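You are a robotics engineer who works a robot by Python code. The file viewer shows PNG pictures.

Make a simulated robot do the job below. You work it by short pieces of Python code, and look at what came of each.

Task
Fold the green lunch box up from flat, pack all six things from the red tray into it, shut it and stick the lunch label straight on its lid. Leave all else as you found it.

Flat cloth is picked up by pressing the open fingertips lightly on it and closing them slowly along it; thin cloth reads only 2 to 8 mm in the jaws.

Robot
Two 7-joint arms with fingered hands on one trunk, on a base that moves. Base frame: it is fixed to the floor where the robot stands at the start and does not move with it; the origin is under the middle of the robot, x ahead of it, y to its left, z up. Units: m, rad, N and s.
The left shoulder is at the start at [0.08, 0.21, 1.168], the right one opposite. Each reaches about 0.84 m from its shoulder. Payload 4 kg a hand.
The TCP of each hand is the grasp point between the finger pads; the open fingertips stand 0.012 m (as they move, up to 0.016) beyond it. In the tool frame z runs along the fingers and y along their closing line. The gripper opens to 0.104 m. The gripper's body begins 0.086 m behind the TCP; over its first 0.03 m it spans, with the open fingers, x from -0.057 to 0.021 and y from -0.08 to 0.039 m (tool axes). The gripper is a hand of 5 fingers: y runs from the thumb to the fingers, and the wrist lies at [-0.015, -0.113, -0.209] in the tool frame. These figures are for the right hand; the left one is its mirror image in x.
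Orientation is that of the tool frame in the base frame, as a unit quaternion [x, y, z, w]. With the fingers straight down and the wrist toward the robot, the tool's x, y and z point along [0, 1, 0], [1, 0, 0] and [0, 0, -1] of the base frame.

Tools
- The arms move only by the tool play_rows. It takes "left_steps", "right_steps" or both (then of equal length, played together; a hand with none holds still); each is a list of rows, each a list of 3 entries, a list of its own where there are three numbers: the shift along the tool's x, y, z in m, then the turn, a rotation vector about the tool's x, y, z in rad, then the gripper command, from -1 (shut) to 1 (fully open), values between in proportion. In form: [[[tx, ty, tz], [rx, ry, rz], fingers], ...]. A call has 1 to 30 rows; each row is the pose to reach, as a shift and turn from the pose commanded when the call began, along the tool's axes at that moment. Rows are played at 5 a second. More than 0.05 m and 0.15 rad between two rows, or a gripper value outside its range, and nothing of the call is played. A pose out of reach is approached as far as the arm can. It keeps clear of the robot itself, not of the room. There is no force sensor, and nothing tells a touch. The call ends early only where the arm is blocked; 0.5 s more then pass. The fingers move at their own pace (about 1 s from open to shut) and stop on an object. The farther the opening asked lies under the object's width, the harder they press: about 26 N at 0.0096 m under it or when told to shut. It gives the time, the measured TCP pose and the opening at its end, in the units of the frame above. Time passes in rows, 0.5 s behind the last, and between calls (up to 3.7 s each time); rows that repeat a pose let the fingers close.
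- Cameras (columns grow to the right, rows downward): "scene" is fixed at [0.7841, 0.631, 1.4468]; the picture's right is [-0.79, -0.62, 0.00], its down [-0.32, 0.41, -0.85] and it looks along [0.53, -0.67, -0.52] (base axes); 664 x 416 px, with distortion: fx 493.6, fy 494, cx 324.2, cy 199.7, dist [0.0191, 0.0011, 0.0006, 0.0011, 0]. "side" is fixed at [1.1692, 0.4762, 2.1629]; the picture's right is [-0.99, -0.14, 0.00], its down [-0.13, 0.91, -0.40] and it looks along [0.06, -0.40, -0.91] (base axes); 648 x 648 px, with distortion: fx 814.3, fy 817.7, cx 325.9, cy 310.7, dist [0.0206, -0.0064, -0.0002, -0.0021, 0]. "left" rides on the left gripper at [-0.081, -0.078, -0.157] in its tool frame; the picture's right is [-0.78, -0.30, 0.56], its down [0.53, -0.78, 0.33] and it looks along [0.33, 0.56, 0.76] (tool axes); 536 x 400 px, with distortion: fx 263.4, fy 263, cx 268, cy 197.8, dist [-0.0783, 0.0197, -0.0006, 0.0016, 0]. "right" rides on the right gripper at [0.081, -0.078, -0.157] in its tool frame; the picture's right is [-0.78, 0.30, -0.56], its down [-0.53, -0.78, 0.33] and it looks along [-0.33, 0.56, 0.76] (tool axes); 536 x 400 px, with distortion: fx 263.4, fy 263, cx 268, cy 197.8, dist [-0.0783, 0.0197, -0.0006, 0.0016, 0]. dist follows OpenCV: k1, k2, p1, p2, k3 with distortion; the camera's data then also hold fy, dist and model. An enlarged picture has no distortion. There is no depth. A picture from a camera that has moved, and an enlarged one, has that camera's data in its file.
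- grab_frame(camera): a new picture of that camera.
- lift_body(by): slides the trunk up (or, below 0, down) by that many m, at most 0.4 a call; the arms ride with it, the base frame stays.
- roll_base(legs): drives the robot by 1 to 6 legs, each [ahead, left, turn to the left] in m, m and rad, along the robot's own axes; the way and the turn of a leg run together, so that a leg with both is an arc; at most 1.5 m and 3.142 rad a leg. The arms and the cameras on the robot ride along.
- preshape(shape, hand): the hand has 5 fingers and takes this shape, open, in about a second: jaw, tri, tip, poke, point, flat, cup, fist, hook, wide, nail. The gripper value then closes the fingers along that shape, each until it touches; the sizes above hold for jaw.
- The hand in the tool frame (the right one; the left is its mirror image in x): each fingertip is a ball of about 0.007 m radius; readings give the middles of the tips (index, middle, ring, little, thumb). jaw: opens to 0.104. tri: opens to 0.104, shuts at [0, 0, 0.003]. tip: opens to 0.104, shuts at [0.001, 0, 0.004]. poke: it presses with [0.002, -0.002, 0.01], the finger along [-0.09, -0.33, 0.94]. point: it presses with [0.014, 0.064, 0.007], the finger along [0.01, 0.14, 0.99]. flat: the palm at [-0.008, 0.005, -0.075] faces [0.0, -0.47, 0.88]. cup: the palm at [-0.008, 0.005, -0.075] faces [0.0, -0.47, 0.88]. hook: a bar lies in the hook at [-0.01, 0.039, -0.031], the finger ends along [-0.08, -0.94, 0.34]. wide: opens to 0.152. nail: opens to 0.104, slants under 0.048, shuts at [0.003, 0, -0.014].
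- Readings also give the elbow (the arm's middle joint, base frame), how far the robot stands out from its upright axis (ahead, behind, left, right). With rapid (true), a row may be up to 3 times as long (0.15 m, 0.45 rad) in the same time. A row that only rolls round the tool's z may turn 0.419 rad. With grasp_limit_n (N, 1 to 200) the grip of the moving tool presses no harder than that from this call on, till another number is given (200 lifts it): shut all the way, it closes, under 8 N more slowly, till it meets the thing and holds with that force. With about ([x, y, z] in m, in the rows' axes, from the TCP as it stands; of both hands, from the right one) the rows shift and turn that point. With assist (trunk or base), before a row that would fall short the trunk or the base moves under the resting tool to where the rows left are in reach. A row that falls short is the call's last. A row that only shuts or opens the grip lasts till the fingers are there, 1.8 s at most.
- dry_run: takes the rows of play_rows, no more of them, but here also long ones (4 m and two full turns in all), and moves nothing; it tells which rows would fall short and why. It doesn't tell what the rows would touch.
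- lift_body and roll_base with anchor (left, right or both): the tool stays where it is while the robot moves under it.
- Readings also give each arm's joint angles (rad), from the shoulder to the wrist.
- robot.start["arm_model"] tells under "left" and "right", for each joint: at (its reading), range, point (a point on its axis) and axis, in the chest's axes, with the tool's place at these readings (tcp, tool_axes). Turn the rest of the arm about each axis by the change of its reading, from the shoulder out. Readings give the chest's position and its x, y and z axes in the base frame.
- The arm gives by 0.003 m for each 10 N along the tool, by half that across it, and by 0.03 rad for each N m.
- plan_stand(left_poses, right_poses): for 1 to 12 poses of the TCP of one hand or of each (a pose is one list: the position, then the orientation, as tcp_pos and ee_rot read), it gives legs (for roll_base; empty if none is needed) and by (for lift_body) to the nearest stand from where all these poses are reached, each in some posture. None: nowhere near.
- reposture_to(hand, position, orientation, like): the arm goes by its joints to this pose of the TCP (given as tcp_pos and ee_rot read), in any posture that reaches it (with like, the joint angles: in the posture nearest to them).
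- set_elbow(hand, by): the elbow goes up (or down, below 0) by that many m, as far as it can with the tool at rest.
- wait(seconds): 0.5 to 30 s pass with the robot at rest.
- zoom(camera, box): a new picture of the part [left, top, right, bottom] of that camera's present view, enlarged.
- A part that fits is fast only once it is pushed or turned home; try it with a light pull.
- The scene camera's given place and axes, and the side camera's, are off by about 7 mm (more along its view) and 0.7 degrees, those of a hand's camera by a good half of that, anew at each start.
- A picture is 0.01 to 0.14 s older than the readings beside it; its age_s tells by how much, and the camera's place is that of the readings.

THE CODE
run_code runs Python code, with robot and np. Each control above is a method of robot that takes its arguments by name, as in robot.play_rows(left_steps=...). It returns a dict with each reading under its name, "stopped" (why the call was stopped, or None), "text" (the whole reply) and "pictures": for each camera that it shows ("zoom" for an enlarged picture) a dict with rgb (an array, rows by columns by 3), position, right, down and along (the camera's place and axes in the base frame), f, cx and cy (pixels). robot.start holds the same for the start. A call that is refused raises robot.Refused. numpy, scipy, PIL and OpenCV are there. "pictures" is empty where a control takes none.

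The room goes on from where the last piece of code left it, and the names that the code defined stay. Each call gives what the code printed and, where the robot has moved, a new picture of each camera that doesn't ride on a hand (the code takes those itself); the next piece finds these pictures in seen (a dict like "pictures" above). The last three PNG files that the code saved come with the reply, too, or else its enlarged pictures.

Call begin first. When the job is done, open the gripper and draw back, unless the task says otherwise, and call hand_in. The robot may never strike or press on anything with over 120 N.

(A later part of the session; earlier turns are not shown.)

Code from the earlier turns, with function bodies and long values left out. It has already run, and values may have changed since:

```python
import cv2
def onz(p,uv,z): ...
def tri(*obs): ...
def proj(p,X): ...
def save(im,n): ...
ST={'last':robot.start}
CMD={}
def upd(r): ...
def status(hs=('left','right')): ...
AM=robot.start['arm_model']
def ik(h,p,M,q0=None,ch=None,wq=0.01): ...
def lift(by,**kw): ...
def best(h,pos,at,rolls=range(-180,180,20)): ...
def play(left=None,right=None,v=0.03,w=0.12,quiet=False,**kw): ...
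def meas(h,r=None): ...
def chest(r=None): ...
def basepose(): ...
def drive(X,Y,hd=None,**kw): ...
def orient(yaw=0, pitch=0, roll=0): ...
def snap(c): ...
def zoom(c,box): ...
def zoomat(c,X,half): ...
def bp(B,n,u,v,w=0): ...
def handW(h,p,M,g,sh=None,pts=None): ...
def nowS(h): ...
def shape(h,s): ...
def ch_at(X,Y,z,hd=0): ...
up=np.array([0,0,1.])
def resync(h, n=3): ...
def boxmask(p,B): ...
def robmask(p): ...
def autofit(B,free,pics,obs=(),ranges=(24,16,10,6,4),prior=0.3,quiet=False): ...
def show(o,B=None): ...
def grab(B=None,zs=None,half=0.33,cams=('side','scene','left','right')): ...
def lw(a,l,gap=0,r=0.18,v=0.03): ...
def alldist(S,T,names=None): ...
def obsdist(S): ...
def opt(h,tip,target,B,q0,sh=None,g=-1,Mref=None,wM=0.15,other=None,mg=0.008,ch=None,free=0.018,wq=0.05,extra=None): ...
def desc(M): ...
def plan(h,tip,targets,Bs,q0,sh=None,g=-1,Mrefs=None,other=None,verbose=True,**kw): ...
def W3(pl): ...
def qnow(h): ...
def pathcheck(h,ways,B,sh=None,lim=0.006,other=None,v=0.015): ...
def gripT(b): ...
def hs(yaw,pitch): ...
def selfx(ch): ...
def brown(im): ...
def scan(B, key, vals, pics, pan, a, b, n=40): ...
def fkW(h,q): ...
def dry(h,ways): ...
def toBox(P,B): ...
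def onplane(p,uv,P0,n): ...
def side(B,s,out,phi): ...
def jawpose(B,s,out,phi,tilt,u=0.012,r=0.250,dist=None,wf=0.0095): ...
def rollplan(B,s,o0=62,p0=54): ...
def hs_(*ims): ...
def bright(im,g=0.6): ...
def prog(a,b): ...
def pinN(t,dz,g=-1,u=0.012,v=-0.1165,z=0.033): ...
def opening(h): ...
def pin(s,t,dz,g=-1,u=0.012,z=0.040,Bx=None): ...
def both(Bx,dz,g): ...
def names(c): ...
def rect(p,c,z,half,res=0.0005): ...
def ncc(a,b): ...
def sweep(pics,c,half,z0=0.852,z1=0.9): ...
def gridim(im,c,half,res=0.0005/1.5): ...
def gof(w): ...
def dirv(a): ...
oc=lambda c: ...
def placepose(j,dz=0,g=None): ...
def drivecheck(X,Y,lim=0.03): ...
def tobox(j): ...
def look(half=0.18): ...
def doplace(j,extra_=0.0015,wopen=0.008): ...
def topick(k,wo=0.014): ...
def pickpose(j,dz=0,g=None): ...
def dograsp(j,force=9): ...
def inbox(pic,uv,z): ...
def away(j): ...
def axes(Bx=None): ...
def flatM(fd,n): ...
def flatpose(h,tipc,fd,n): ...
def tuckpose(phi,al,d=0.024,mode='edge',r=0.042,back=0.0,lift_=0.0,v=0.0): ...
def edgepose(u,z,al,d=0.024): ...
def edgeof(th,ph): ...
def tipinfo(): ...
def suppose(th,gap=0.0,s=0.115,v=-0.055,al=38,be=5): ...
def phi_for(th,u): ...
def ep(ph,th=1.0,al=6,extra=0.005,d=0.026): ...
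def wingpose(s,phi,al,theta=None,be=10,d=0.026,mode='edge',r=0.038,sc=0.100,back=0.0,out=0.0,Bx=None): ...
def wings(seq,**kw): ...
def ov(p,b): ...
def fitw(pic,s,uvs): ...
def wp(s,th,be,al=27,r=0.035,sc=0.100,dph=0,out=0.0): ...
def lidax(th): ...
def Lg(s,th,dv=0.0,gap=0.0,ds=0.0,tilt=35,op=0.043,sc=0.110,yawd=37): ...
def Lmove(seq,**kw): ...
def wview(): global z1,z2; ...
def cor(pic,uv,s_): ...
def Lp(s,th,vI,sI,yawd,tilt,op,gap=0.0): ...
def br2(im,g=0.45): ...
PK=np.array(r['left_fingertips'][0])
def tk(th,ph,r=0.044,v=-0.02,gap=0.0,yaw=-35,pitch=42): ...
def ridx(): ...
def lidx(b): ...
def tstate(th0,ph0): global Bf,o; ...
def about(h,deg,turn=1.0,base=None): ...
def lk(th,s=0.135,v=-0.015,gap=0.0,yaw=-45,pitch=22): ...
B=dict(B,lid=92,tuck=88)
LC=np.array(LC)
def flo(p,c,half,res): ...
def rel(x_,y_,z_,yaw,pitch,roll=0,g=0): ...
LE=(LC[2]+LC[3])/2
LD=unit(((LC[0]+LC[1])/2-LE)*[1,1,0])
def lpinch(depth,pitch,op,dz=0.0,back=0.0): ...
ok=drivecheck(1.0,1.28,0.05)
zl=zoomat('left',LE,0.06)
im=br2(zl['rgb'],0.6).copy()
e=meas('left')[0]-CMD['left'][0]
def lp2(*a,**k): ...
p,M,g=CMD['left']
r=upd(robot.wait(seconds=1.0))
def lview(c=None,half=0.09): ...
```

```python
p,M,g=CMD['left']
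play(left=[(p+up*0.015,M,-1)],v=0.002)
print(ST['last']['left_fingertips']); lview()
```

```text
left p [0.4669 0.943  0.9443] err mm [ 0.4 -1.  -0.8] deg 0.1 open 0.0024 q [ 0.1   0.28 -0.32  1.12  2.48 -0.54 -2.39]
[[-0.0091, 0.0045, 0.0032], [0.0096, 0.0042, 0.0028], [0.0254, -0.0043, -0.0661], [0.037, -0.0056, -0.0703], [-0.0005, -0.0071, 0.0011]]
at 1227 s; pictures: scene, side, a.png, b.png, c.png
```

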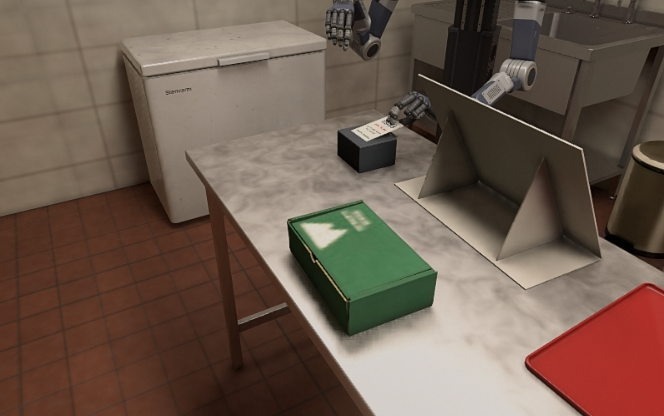

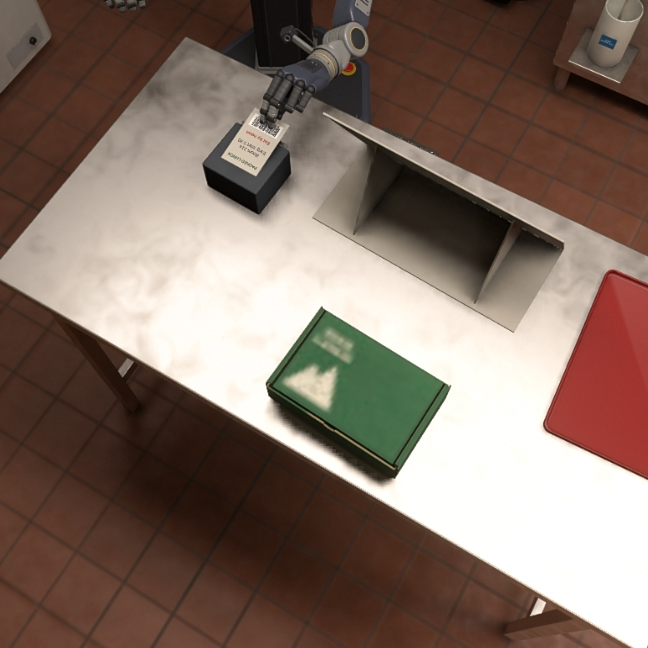

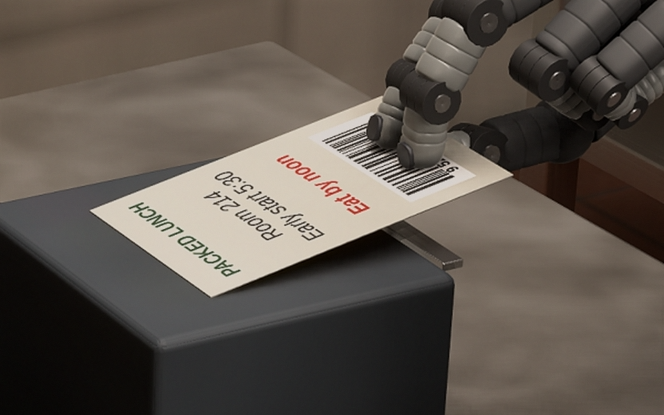

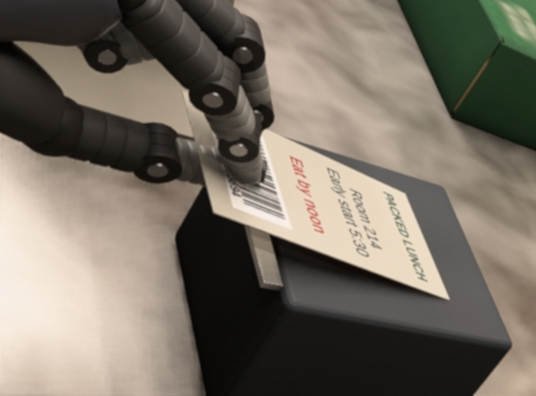

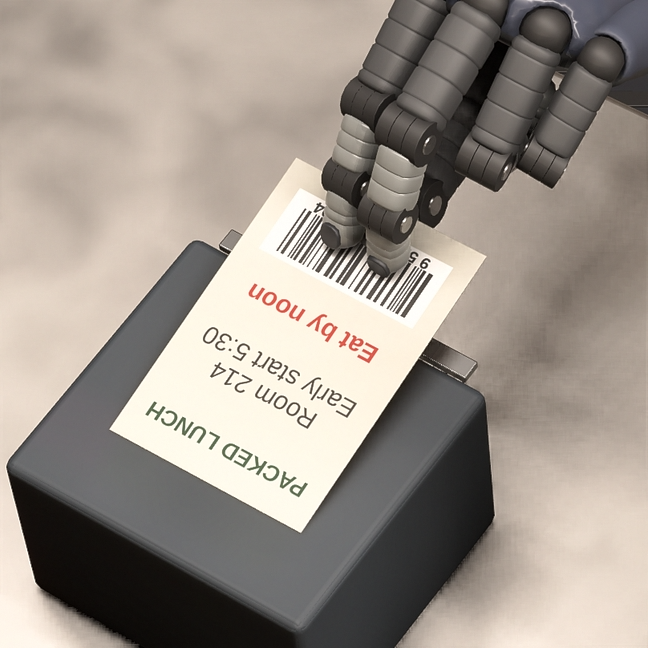

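```python
play(left=[(p+up*0.035-LD*0.003,M,-1),(p+up*0.075-LD*0.01,M,-1)],v=0.004)
print(ST['last']['left_fingertips'])
pm,Mm=meas('left'); cL=pm+Mm@np.array([0,0,0.04])
za=zoomat('scene',cL,0.11); zb=zoomat('right',cL,0.11); zc_=zoomat('side',cL,0.11)
save(za['rgb'],'a.png'); save(zb['rgb'],'b.png'); save(zc_['rgb'],'c.png')
```

```text
left p [0.4771 0.942  1.005 ] err mm [ 0.6 -1.7 -0.1] deg 0.2 open 0.0005 q [ 0.23  0.25 -0.45  1.36  2.19 -0.4  -2.04]
[[-0.0091, 0.0045, 0.0032], [0.0062, 0.0049, 0.0035], [0.0254, -0.0043, -0.0661], [0.037, -0.0056, -0.0703], [0.0002, -0.0067, 0.0025]]
at 1231 s; pictures: scene, side, a.png, b.png, c.png
```

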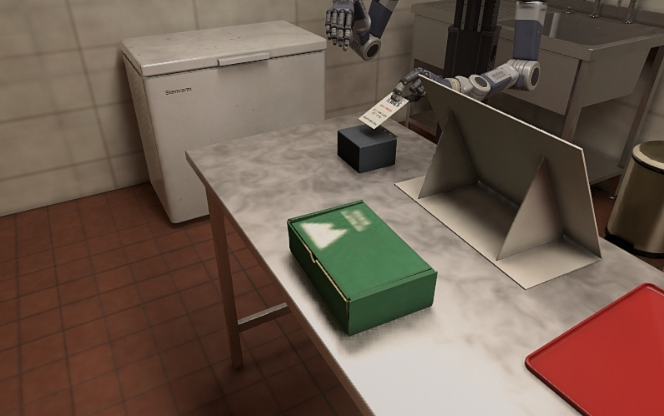

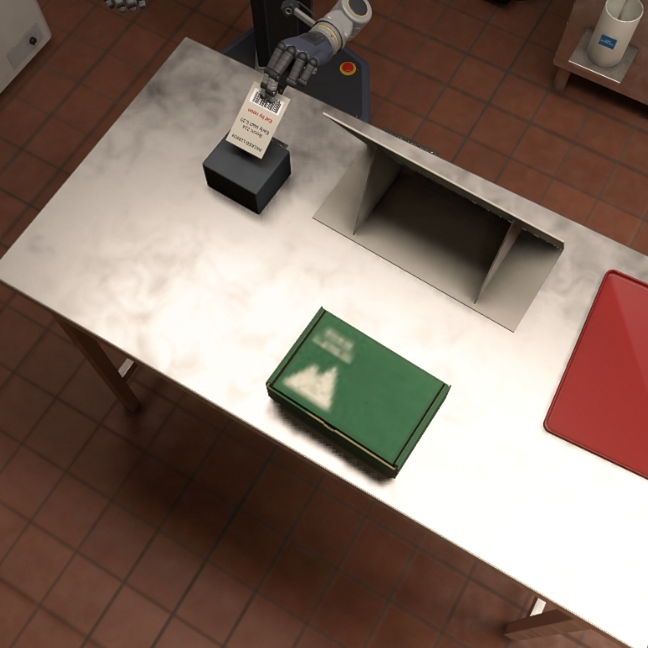

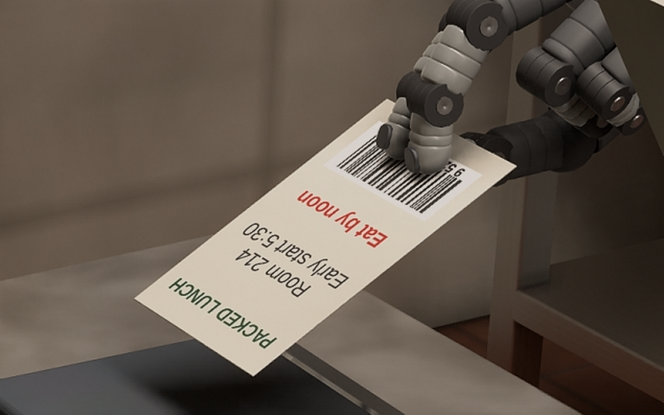

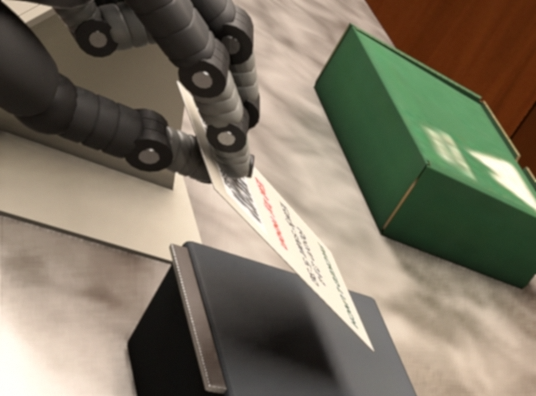

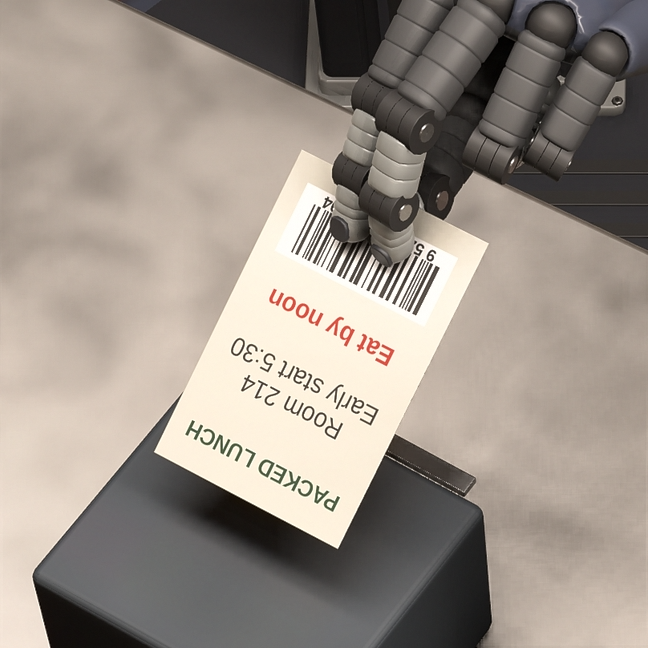

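```python
def labT(pairs):
    pm,Mm=meas('left'); out=[]
    for pr in pairs:
        t=tri(*pr); out.append(Mm.T@(t[0]-pm)); print(np.round(out[-1],4),t[1])
    return np.array(out)
LT=labT([((za,a),(zc_,b)) for a,b in (((135,298),(154,452)),((253,376),(338,548)),((516,166),(488,243)),((389,99),(301,149)))])
robot.wait(seconds=15)
zc2=zoomat('side',cL,0.11); za2=zoomat('scene',cL,0.11)
save(np.hstack([zc_['rgb'],zc2['rgb']]),'a.png'); save(np.hstack([za['rgb'],za2['rgb']]),'b.png'); save(snap('left')['rgb'],'c.png')
```

```text
[-0.037  -0.0084  0.1042] [0.0004, 0.0004]
[ 0.0385 -0.0089  0.1032] [0.0001, 0.0001]
[ 0.0365 -0.0024 -0.0099] [0.0, 0.0]
[-0.0392 -0.0026 -0.0093] [0.0005, 0.0005]
at 1246 s; pictures: scene, side, a.png, b.png, c.png
```

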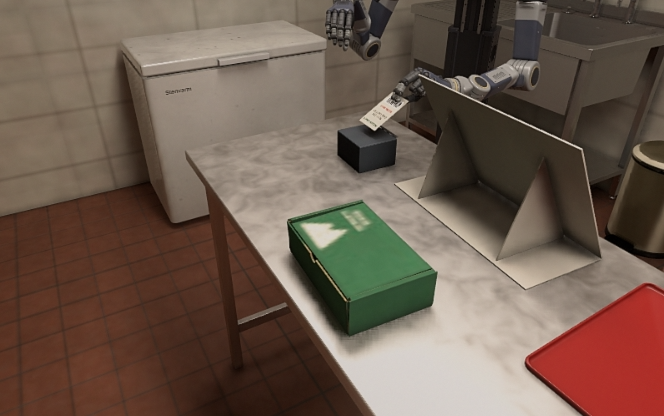

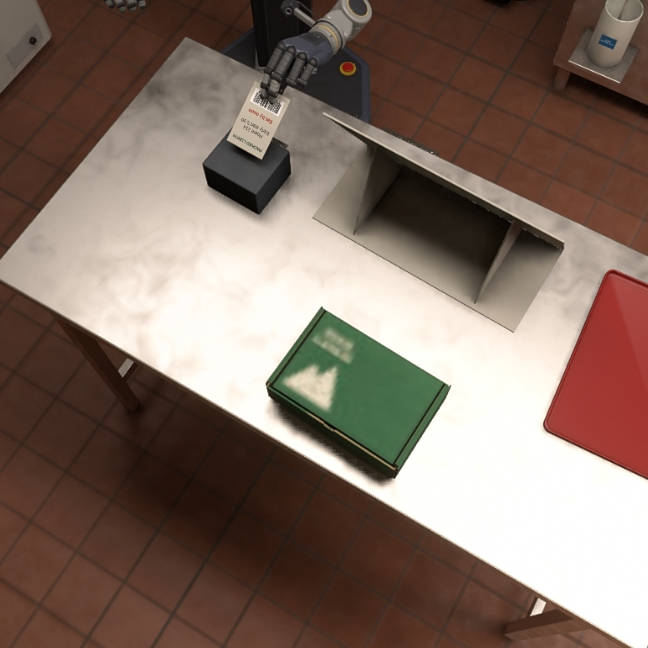

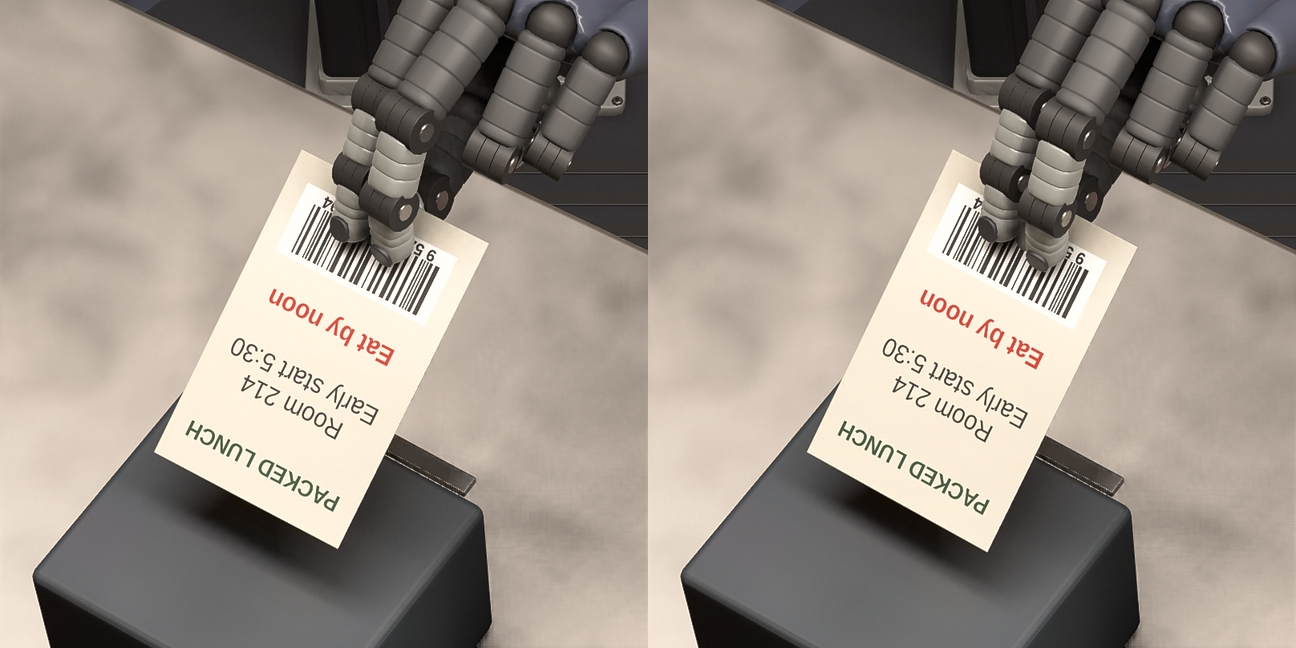

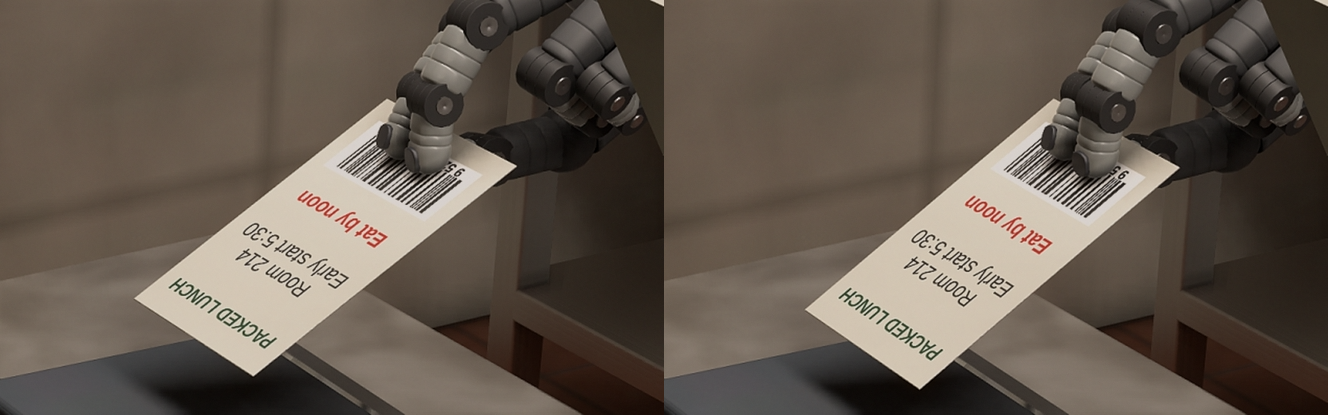

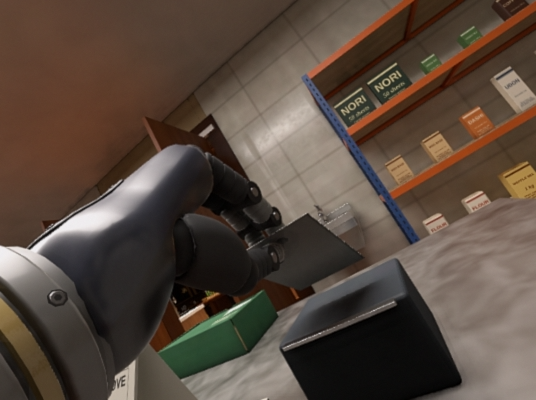

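```python
import inspect
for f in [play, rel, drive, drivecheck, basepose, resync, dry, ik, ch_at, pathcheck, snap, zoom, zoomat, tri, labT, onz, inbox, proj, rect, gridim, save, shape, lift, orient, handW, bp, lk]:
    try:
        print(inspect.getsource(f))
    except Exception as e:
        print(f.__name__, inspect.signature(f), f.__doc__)
print(B, basepose())
print(LT)
```

```text
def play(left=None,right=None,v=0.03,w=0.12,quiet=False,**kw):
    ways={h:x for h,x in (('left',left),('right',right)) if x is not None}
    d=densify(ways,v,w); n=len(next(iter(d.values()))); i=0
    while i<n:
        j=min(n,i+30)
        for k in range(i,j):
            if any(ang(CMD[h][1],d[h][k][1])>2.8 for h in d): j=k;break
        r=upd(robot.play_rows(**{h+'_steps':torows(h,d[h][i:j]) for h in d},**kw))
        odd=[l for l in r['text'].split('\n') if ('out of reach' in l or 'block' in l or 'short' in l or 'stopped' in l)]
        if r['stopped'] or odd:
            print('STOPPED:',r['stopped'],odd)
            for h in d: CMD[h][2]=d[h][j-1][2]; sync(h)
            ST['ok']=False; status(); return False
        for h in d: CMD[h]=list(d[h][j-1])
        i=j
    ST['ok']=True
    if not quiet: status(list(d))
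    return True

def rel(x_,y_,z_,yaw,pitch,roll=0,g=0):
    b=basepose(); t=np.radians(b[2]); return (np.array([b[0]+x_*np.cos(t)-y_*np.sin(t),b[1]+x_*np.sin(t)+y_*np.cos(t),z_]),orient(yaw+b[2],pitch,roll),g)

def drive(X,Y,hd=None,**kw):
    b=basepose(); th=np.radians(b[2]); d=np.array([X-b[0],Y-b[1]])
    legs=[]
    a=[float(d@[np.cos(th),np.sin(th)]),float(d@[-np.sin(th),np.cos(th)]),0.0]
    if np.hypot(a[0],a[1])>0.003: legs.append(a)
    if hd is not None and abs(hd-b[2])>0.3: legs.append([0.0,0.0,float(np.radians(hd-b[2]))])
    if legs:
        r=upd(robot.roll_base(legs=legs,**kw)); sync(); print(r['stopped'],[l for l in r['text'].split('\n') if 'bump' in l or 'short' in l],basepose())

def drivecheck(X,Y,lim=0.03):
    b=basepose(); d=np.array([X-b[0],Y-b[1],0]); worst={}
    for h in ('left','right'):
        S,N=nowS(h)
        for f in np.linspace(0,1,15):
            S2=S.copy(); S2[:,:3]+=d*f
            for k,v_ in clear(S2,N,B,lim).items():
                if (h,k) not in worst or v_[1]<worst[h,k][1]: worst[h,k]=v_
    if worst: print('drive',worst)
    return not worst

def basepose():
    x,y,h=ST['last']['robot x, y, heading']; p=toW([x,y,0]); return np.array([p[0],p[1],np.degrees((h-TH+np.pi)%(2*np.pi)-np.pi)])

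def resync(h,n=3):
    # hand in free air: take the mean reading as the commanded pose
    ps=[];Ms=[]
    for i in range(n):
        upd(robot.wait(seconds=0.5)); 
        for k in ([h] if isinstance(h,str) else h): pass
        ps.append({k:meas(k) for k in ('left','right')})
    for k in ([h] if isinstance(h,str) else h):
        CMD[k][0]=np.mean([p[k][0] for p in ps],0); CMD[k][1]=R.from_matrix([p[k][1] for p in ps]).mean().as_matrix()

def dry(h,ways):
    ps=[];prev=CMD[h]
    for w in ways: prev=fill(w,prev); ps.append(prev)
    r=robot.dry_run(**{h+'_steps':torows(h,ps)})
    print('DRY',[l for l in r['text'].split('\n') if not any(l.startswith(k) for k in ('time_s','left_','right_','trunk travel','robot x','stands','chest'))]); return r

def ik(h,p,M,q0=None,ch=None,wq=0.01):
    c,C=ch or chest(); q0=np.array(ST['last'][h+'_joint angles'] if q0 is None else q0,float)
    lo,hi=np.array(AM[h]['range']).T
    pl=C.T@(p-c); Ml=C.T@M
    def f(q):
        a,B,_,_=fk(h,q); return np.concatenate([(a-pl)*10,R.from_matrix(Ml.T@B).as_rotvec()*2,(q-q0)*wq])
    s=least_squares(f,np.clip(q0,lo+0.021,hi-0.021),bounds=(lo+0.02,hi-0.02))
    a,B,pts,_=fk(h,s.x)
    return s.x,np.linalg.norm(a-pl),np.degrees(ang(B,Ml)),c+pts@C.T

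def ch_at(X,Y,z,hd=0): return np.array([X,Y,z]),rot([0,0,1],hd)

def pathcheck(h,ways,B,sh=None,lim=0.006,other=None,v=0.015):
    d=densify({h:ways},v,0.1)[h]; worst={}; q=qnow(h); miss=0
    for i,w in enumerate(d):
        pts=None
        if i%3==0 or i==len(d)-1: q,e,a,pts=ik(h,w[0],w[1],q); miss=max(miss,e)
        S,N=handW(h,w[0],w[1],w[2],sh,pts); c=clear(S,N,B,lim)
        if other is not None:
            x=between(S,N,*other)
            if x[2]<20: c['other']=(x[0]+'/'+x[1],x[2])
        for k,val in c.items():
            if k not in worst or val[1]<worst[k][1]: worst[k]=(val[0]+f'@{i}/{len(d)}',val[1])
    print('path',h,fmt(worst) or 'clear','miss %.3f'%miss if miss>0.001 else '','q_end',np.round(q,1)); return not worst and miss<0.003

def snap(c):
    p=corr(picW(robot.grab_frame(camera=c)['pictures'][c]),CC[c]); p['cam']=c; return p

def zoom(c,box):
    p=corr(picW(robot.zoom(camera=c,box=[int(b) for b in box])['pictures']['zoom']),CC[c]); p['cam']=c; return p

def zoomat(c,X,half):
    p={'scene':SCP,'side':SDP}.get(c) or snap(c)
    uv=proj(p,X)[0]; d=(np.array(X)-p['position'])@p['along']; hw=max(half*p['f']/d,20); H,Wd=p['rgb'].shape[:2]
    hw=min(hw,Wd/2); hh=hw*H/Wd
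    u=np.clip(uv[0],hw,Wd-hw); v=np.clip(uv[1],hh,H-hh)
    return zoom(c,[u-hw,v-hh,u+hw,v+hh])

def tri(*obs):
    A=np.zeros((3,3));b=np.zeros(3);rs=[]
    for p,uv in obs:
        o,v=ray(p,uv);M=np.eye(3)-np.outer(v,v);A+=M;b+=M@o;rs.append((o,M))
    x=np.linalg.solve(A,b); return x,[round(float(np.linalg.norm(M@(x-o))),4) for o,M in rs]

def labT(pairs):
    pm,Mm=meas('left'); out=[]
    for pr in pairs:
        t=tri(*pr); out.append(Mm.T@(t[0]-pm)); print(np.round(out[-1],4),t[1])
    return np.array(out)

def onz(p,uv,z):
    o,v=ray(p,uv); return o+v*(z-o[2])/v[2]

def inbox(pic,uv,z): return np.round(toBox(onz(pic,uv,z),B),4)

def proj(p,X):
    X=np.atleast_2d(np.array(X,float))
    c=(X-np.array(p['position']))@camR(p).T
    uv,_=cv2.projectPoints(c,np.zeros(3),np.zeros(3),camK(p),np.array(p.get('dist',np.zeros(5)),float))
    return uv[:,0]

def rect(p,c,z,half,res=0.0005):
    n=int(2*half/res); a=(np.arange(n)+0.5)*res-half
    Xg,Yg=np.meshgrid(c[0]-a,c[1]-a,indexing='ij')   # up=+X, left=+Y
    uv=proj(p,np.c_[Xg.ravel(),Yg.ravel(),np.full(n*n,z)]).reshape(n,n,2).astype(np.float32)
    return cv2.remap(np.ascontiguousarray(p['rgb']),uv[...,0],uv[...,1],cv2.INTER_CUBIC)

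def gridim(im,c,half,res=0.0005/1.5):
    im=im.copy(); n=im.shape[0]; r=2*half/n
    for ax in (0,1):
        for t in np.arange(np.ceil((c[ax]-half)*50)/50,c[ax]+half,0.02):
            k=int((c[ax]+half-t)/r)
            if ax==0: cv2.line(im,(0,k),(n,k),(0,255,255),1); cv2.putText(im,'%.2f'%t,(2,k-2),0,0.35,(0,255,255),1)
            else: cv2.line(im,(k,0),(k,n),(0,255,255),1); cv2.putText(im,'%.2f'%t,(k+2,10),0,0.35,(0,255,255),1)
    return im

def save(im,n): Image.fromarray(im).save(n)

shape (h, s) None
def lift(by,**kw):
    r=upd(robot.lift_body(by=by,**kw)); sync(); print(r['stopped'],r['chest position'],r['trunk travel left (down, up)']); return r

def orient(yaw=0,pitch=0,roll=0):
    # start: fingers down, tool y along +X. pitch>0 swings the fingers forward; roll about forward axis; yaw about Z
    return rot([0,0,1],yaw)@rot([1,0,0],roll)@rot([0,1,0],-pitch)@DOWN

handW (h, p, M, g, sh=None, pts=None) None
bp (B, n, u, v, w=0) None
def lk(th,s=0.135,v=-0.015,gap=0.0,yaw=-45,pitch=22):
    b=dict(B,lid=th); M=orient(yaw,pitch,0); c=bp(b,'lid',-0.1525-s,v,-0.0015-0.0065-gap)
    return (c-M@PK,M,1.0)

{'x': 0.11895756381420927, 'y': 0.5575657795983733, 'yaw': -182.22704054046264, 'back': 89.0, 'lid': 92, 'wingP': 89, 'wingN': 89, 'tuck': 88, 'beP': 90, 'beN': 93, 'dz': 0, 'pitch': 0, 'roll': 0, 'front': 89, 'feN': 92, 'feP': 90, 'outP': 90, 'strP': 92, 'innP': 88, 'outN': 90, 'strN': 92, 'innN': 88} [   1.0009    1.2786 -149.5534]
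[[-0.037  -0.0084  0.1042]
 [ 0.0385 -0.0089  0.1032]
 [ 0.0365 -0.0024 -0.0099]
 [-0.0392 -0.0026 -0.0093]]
at 1246 s; pictures: none, as the robot has not moved
```

```python
status()
pl=snap('left'); save(pl['rgb'],'a.png')
pm,Mm=meas('left')
z=zoomat('side',pm+Mm@np.array([0,0,0.04]),0.15); save(z['rgb'],'b.png')
tp=rel(0.46,0.14,1.08,-25,35,0,-1); print(tp)
print(pm, basepose())
```

```text
left p [0.4771 0.942  1.005 ] err mm [ 0.6 -1.7 -0.1] deg 0.2 open 0.0005 q [ 0.23  0.25 -0.45  1.36  2.19 -0.4  -2.04]
right p [0.4836 1.2173 1.0818] err mm [-0.1  0.2  0.1] deg 0.0 open 0.0244 q [ 1.29  0.45 -1.02  2.17  0.89 -1.21 -0.26]
(array([0.6753, 0.9248, 1.08  ]), array([[ 0.0949, -0.8155, -0.571 ],
       [-0.9955, -0.0778, -0.0544],
       [ 0.    ,  0.5736, -0.8192]]), -1)
[0.4771 0.942  1.005 ] [   1.0009    1.2786 -149.5534]
at 1246 s; pictures: a.png, b.png
```

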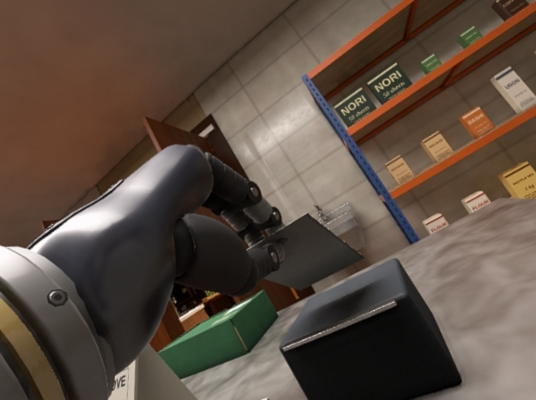

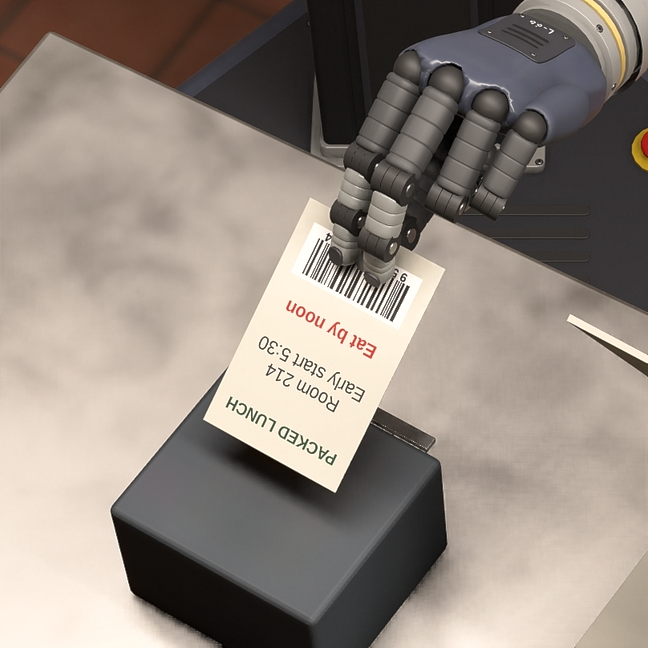

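```python
ways=[(np.array([0.50,0.945,1.07]),orient(180,55,0),-1),rel(0.46,0.12,1.10,-25,30,0,-1)]
ok=pathcheck('left',ways,B,'tri',lim=0.02,other=nowS('right'))
dry('left',ways)
```

```text
path left clear  q_end [ 0.3  0.2 -0.2  2.3  0.5 -1.4 -0.2]
DRY ['every row is in reach', 'left fingertips at the last pose, as now bent (base frame): [[1.333, -0.595, 1.098], [1.315, -0.588, 1.099], [1.289, -0.623, 1.154], [1.276, -0.623, 1.158], [1.321, -0.6, 1.094]]']
at 1246 s; pictures: scene, side
```

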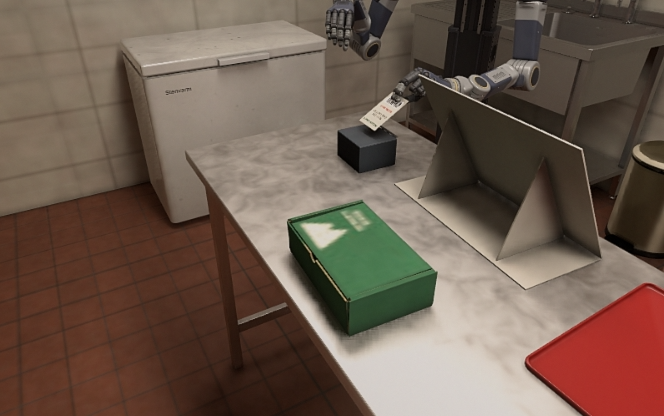

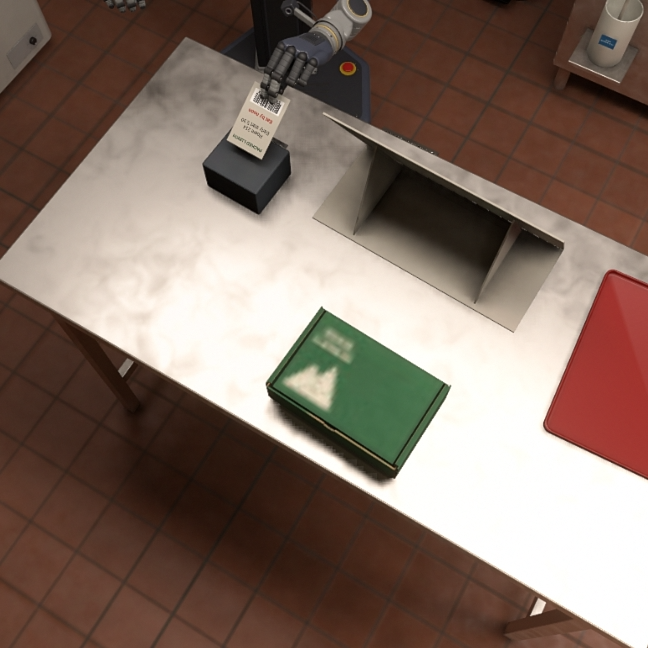

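```python
ok=play(left=ways,v=0.025,w=0.09)
pl=snap('left'); save(pl['rgb'],'a.png')
print(drivecheck(0.85,1.62))
```

```text
left p [0.6659 0.9415 1.1   ] err mm [ 0.8 -0.5  0. ] deg 0.3 open 0.0022 q [ 0.51  0.25 -0.47  2.33  0.49 -1.39 -0.18]
True
at 1249 s; pictures: scene, side, a.png
```

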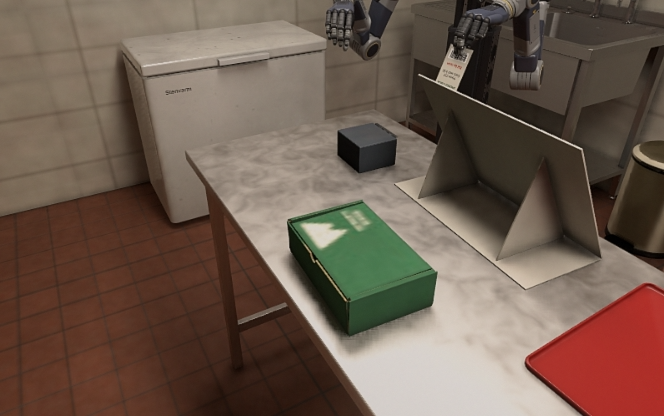

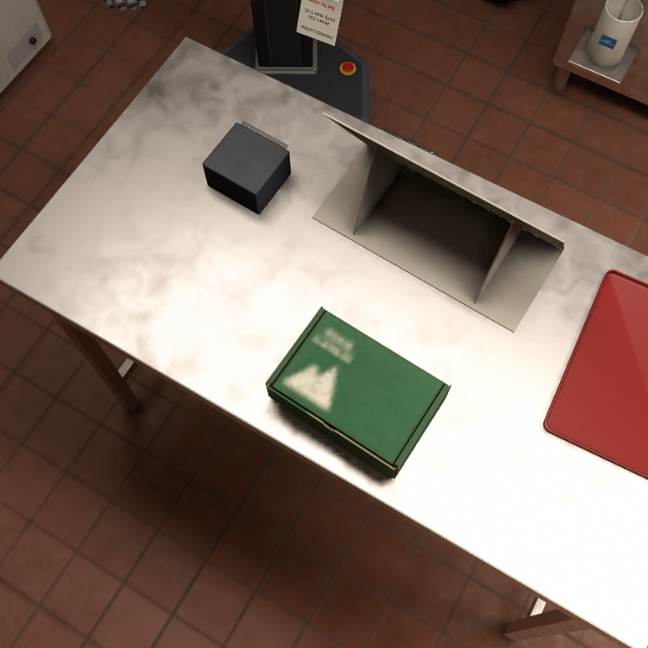

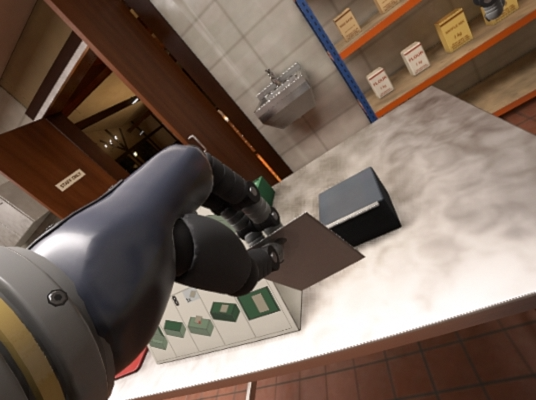

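```python
drive(0.85,1.62,-90)
print(drivecheck(-0.32,1.64))
pl=snap('left'); save(pl['rgb'],'a.png'); status()
```

```text
None [] [  0.8532   1.618  -89.9658]
True
left p [0.976  1.1593 1.0985] err mm [0. 0. 0.] deg 0.0 open 0.0008 q [ 0.5   0.25 -0.47  2.32  0.49 -1.39 -0.18]
right p [0.6479 1.1398 1.0804] err mm [0. 0. 0.] deg 0.0 open 0.0244 q [ 1.29  0.45 -1.02  2.17  0.89 -1.21 -0.26]
at 1254 s; pictures: scene, side, a.png
```

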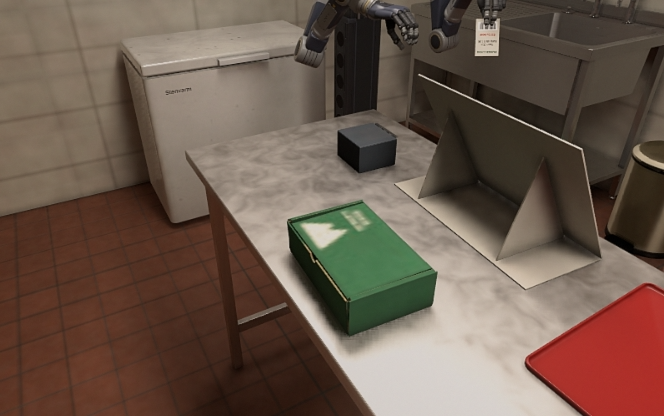

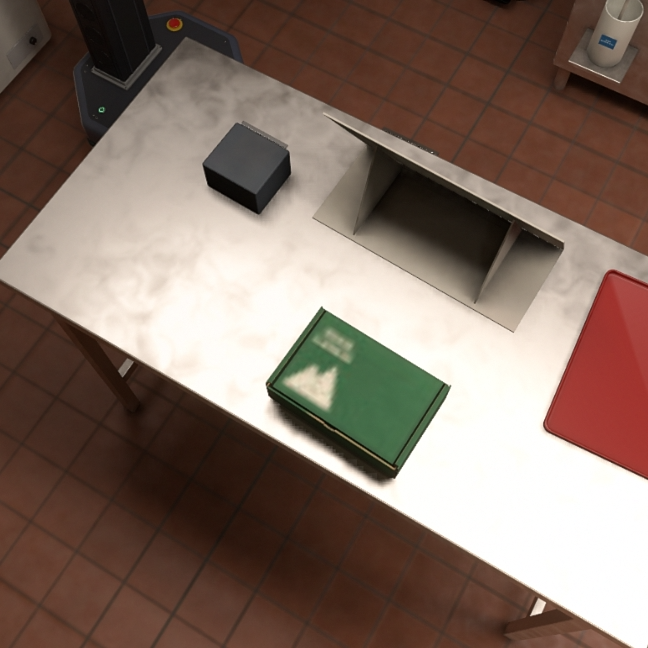

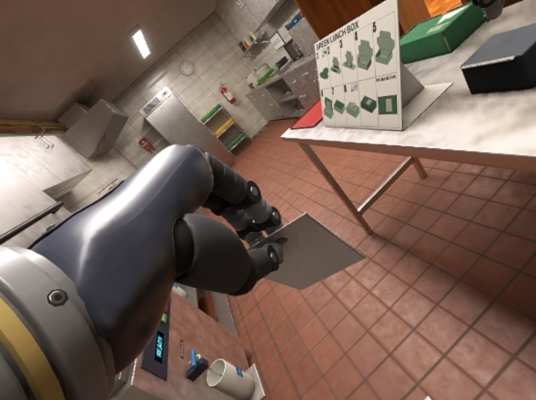

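```python
z=zoom('left',[340,60,430,127]); save(z['rgb'],'a.png')
drive(-0.32,1.64,0)
pl=snap('left'); save(pl['rgb'],'b.png'); status()
```

```text
None [] [-0.3122  1.6463  0.4003]
left p [0.143  1.7742 1.0995] err mm [0. 0. 0.] deg 0.0 open 0.0002 q [ 0.5   0.25 -0.47  2.32  0.49 -1.39 -0.18]
right p [0.1661 1.4456 1.0808] err mm [0. 0. 0.] deg 0.0 open 0.0244 q [ 1.29  0.45 -1.02  2.17  0.89 -1.21 -0.26]
at 1264 s; pictures: scene, side, a.png, b.png
```

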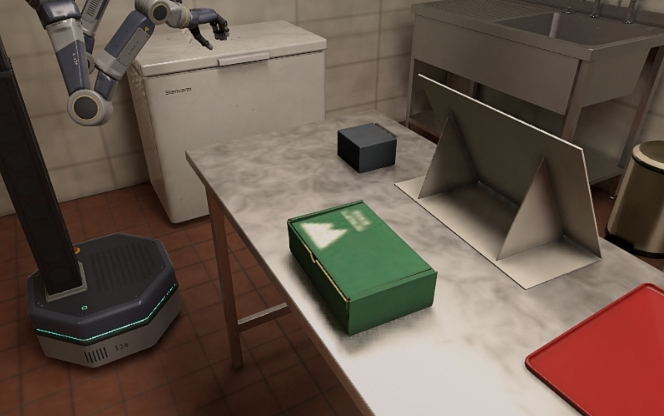

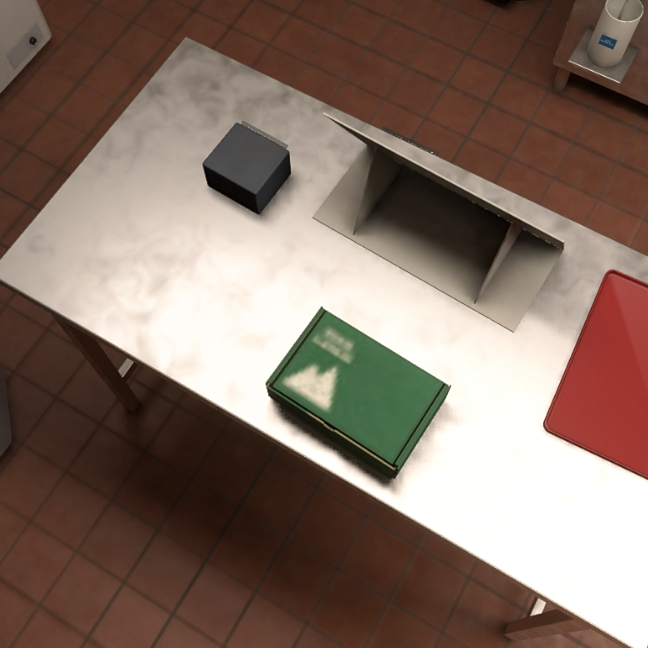

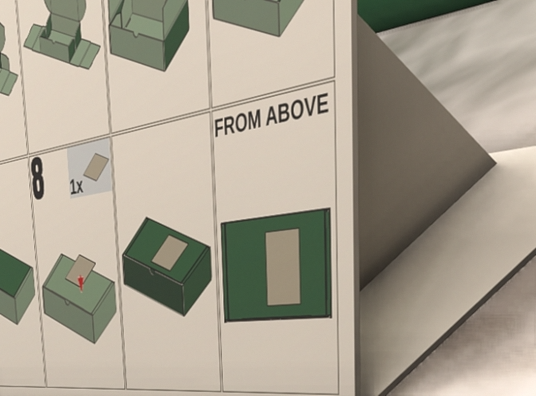

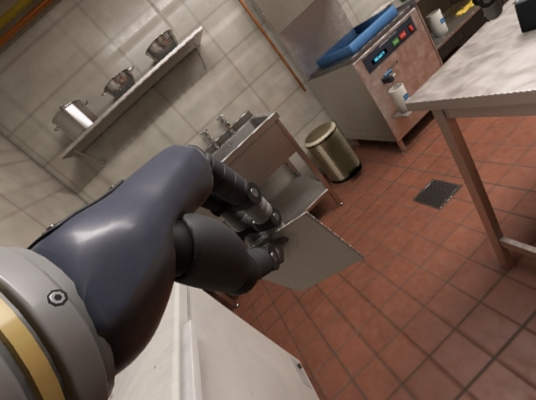

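```python
print([ (k,v) for k,v in ST['last'].items() if 'stands' in k or 'trunk' in k or 'chest' in k])
print(chest()[0], basepose(), PK)
print(np.round(np.array(AM['left']['range']),2).tolist())
bu,bv=axes()
def boxW(u,v,z): return np.array([B['x'],B['y'],0])+bu*u+bv*v+np.array([0,0,z])
print(boxW(0.045,0.023,0.94),bu,bv)
# thumb geometry
S,N=handW('left',np.zeros(3),np.eye(3),-1,'tri')
for s,n in zip(S,N):
    if s[1]<-0.005: print(n,np.round(s,3))
```

```text
[('trunk travel left (down, up)', [-0.635, 0.205]), ('stands out', [0.523, 0.27, 0.297, 0.398]), ('chest position', [2.3526, 0.0327, 1.26]), ('chest axes', [[-0.3803, -0.9249, -0.0017], [0.9249, -0.3803, 0.0004], [-0.001, -0.0014, 1.0]])]
[-0.3118  1.6479  1.26  ] [-0.3122  1.6463  0.4003] [-0.0019  0.0007  0.0037]
[[-1.87, 1.87], [-1.15, 2.16], [-2.57, 2.57], [0.03, 2.57], [-2.86, 2.86], [-2.01, 2.01], [-3.0, 3.0]]
[0.0731 0.5363 0.94  ] [-0.9992  0.0389  0.    ] [-0.0389 -0.9992  0.    ]
ring2 [ 0.027 -0.006 -0.05   0.007]
ring2 [ 0.027 -0.007 -0.055  0.007]
little1 [ 0.044 -0.006 -0.047  0.008]
little2 [ 0.044 -0.006 -0.047  0.008]
little2 [ 0.044 -0.007 -0.052  0.008]
little2 [ 0.043 -0.008 -0.056  0.007]
little2 [ 0.043 -0.008 -0.061  0.007]
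thumb0 [-0.004 -0.028 -0.088  0.014]
thumb0 [-0.004 -0.028 -0.081  0.014]
thumb0 [-0.004 -0.028 -0.074  0.013]
thumb0 [-0.004 -0.028 -0.067  0.012]
thumb0 [-0.003 -0.028 -0.06   0.012]
thumb0 [-0.003 -0.028 -0.053  0.012]
thumb0 [-0.003 -0.028 -0.046  0.011]
thumb1 [-0.003 -0.028 -0.046  0.011]
thumb1 [-0.003 -0.026 -0.041  0.011]
thumb1 [-0.002 -0.024 -0.036  0.01 ]
thumb1 [-0.002 -0.022 -0.03   0.01 ]
thumb1 [-0.002 -0.019 -0.025  0.01 ]
thumb1 [-0.001 -0.017 -0.02   0.009]
thumb1 [-0.001 -0.015 -0.015  0.009]
thumb2 [-0.001 -0.015 -0.015  0.009]
thumb2 [-0.001 -0.013 -0.01   0.008]
thumb2 [-0.    -0.012 -0.006  0.008]
thumb2 [-0.    -0.01  -0.002  0.008]
thumb2 [ 0.    -0.008  0.003  0.007]
palm [-0.005 -0.01  -0.103  0.017]
palm [-0.004 -0.018 -0.107  0.018]
palm [-0.003 -0.026 -0.11   0.019]
palm [-0.003 -0.034 -0.114  0.02 ]
palm [-0.002 -0.042 -0.117  0.021]
palm [ 0.008 -0.01  -0.103  0.017]
palm [ 0.008 -0.018 -0.107  0.018]
palm [ 0.008 -0.026 -0.11   0.019]
palm [ 0.008 -0.034 -0.114  0.02 ]
palm [ 0.008 -0.042 -0.117  0.021]
palm [ 0.023 -0.01  -0.103  0.017]
palm [ 0.022 -0.018 -0.107  0.018]
palm [ 0.022 -0.026 -0.11   0.019]
palm [ 0.021 -0.034 -0.114  0.02 ]
palm [ 0.02  -0.042 -0.117  0.021]
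palm [ 0.039 -0.006 -0.101  0.017]
palm [ 0.037 -0.014 -0.105  0.017]
palm [ 0.036 -0.021 -0.108  0.018]
palm [ 0.035 -0.028 -0.111  0.019]
palm [ 0.033 -0.035 -0.114  0.02 ]
palm [ 0.032 -0.042 -0.117  0.021]
flange [ 0.015 -0.058 -0.137  0.037]
flange [ 0.015 -0.074 -0.158  0.038]
flange [ 0.015 -0.09  -0.18   0.04 ]
wrist [ 0.02  -0.113 -0.209  0.055]
wrist [ 0.01  -0.113 -0.209  0.055]
stalk [-0.015 -0.075 -0.16   0.012]
stalk [-0.022 -0.076 -0.161  0.012]
stalk [-0.029 -0.077 -0.162  0.012]
stalk [-0.036 -0.078 -0.162  0.012]
stalk [-0.043 -0.079 -0.163  0.012]
stalk [-0.05  -0.08  -0.164  0.012]
stalk [-0.058 -0.082 -0.165  0.012]
stalk [-0.065 -0.083 -0.166  0.012]
stalk [-0.072 -0.084 -0.166  0.012]
stalk [-0.079 -0.085 -0.167  0.012]
stalk [-0.086 -0.086 -0.168  0.012]
cam [-0.086 -0.086 -0.168  0.023]
at 1264 s; pictures: none, as the robot has not moved
```

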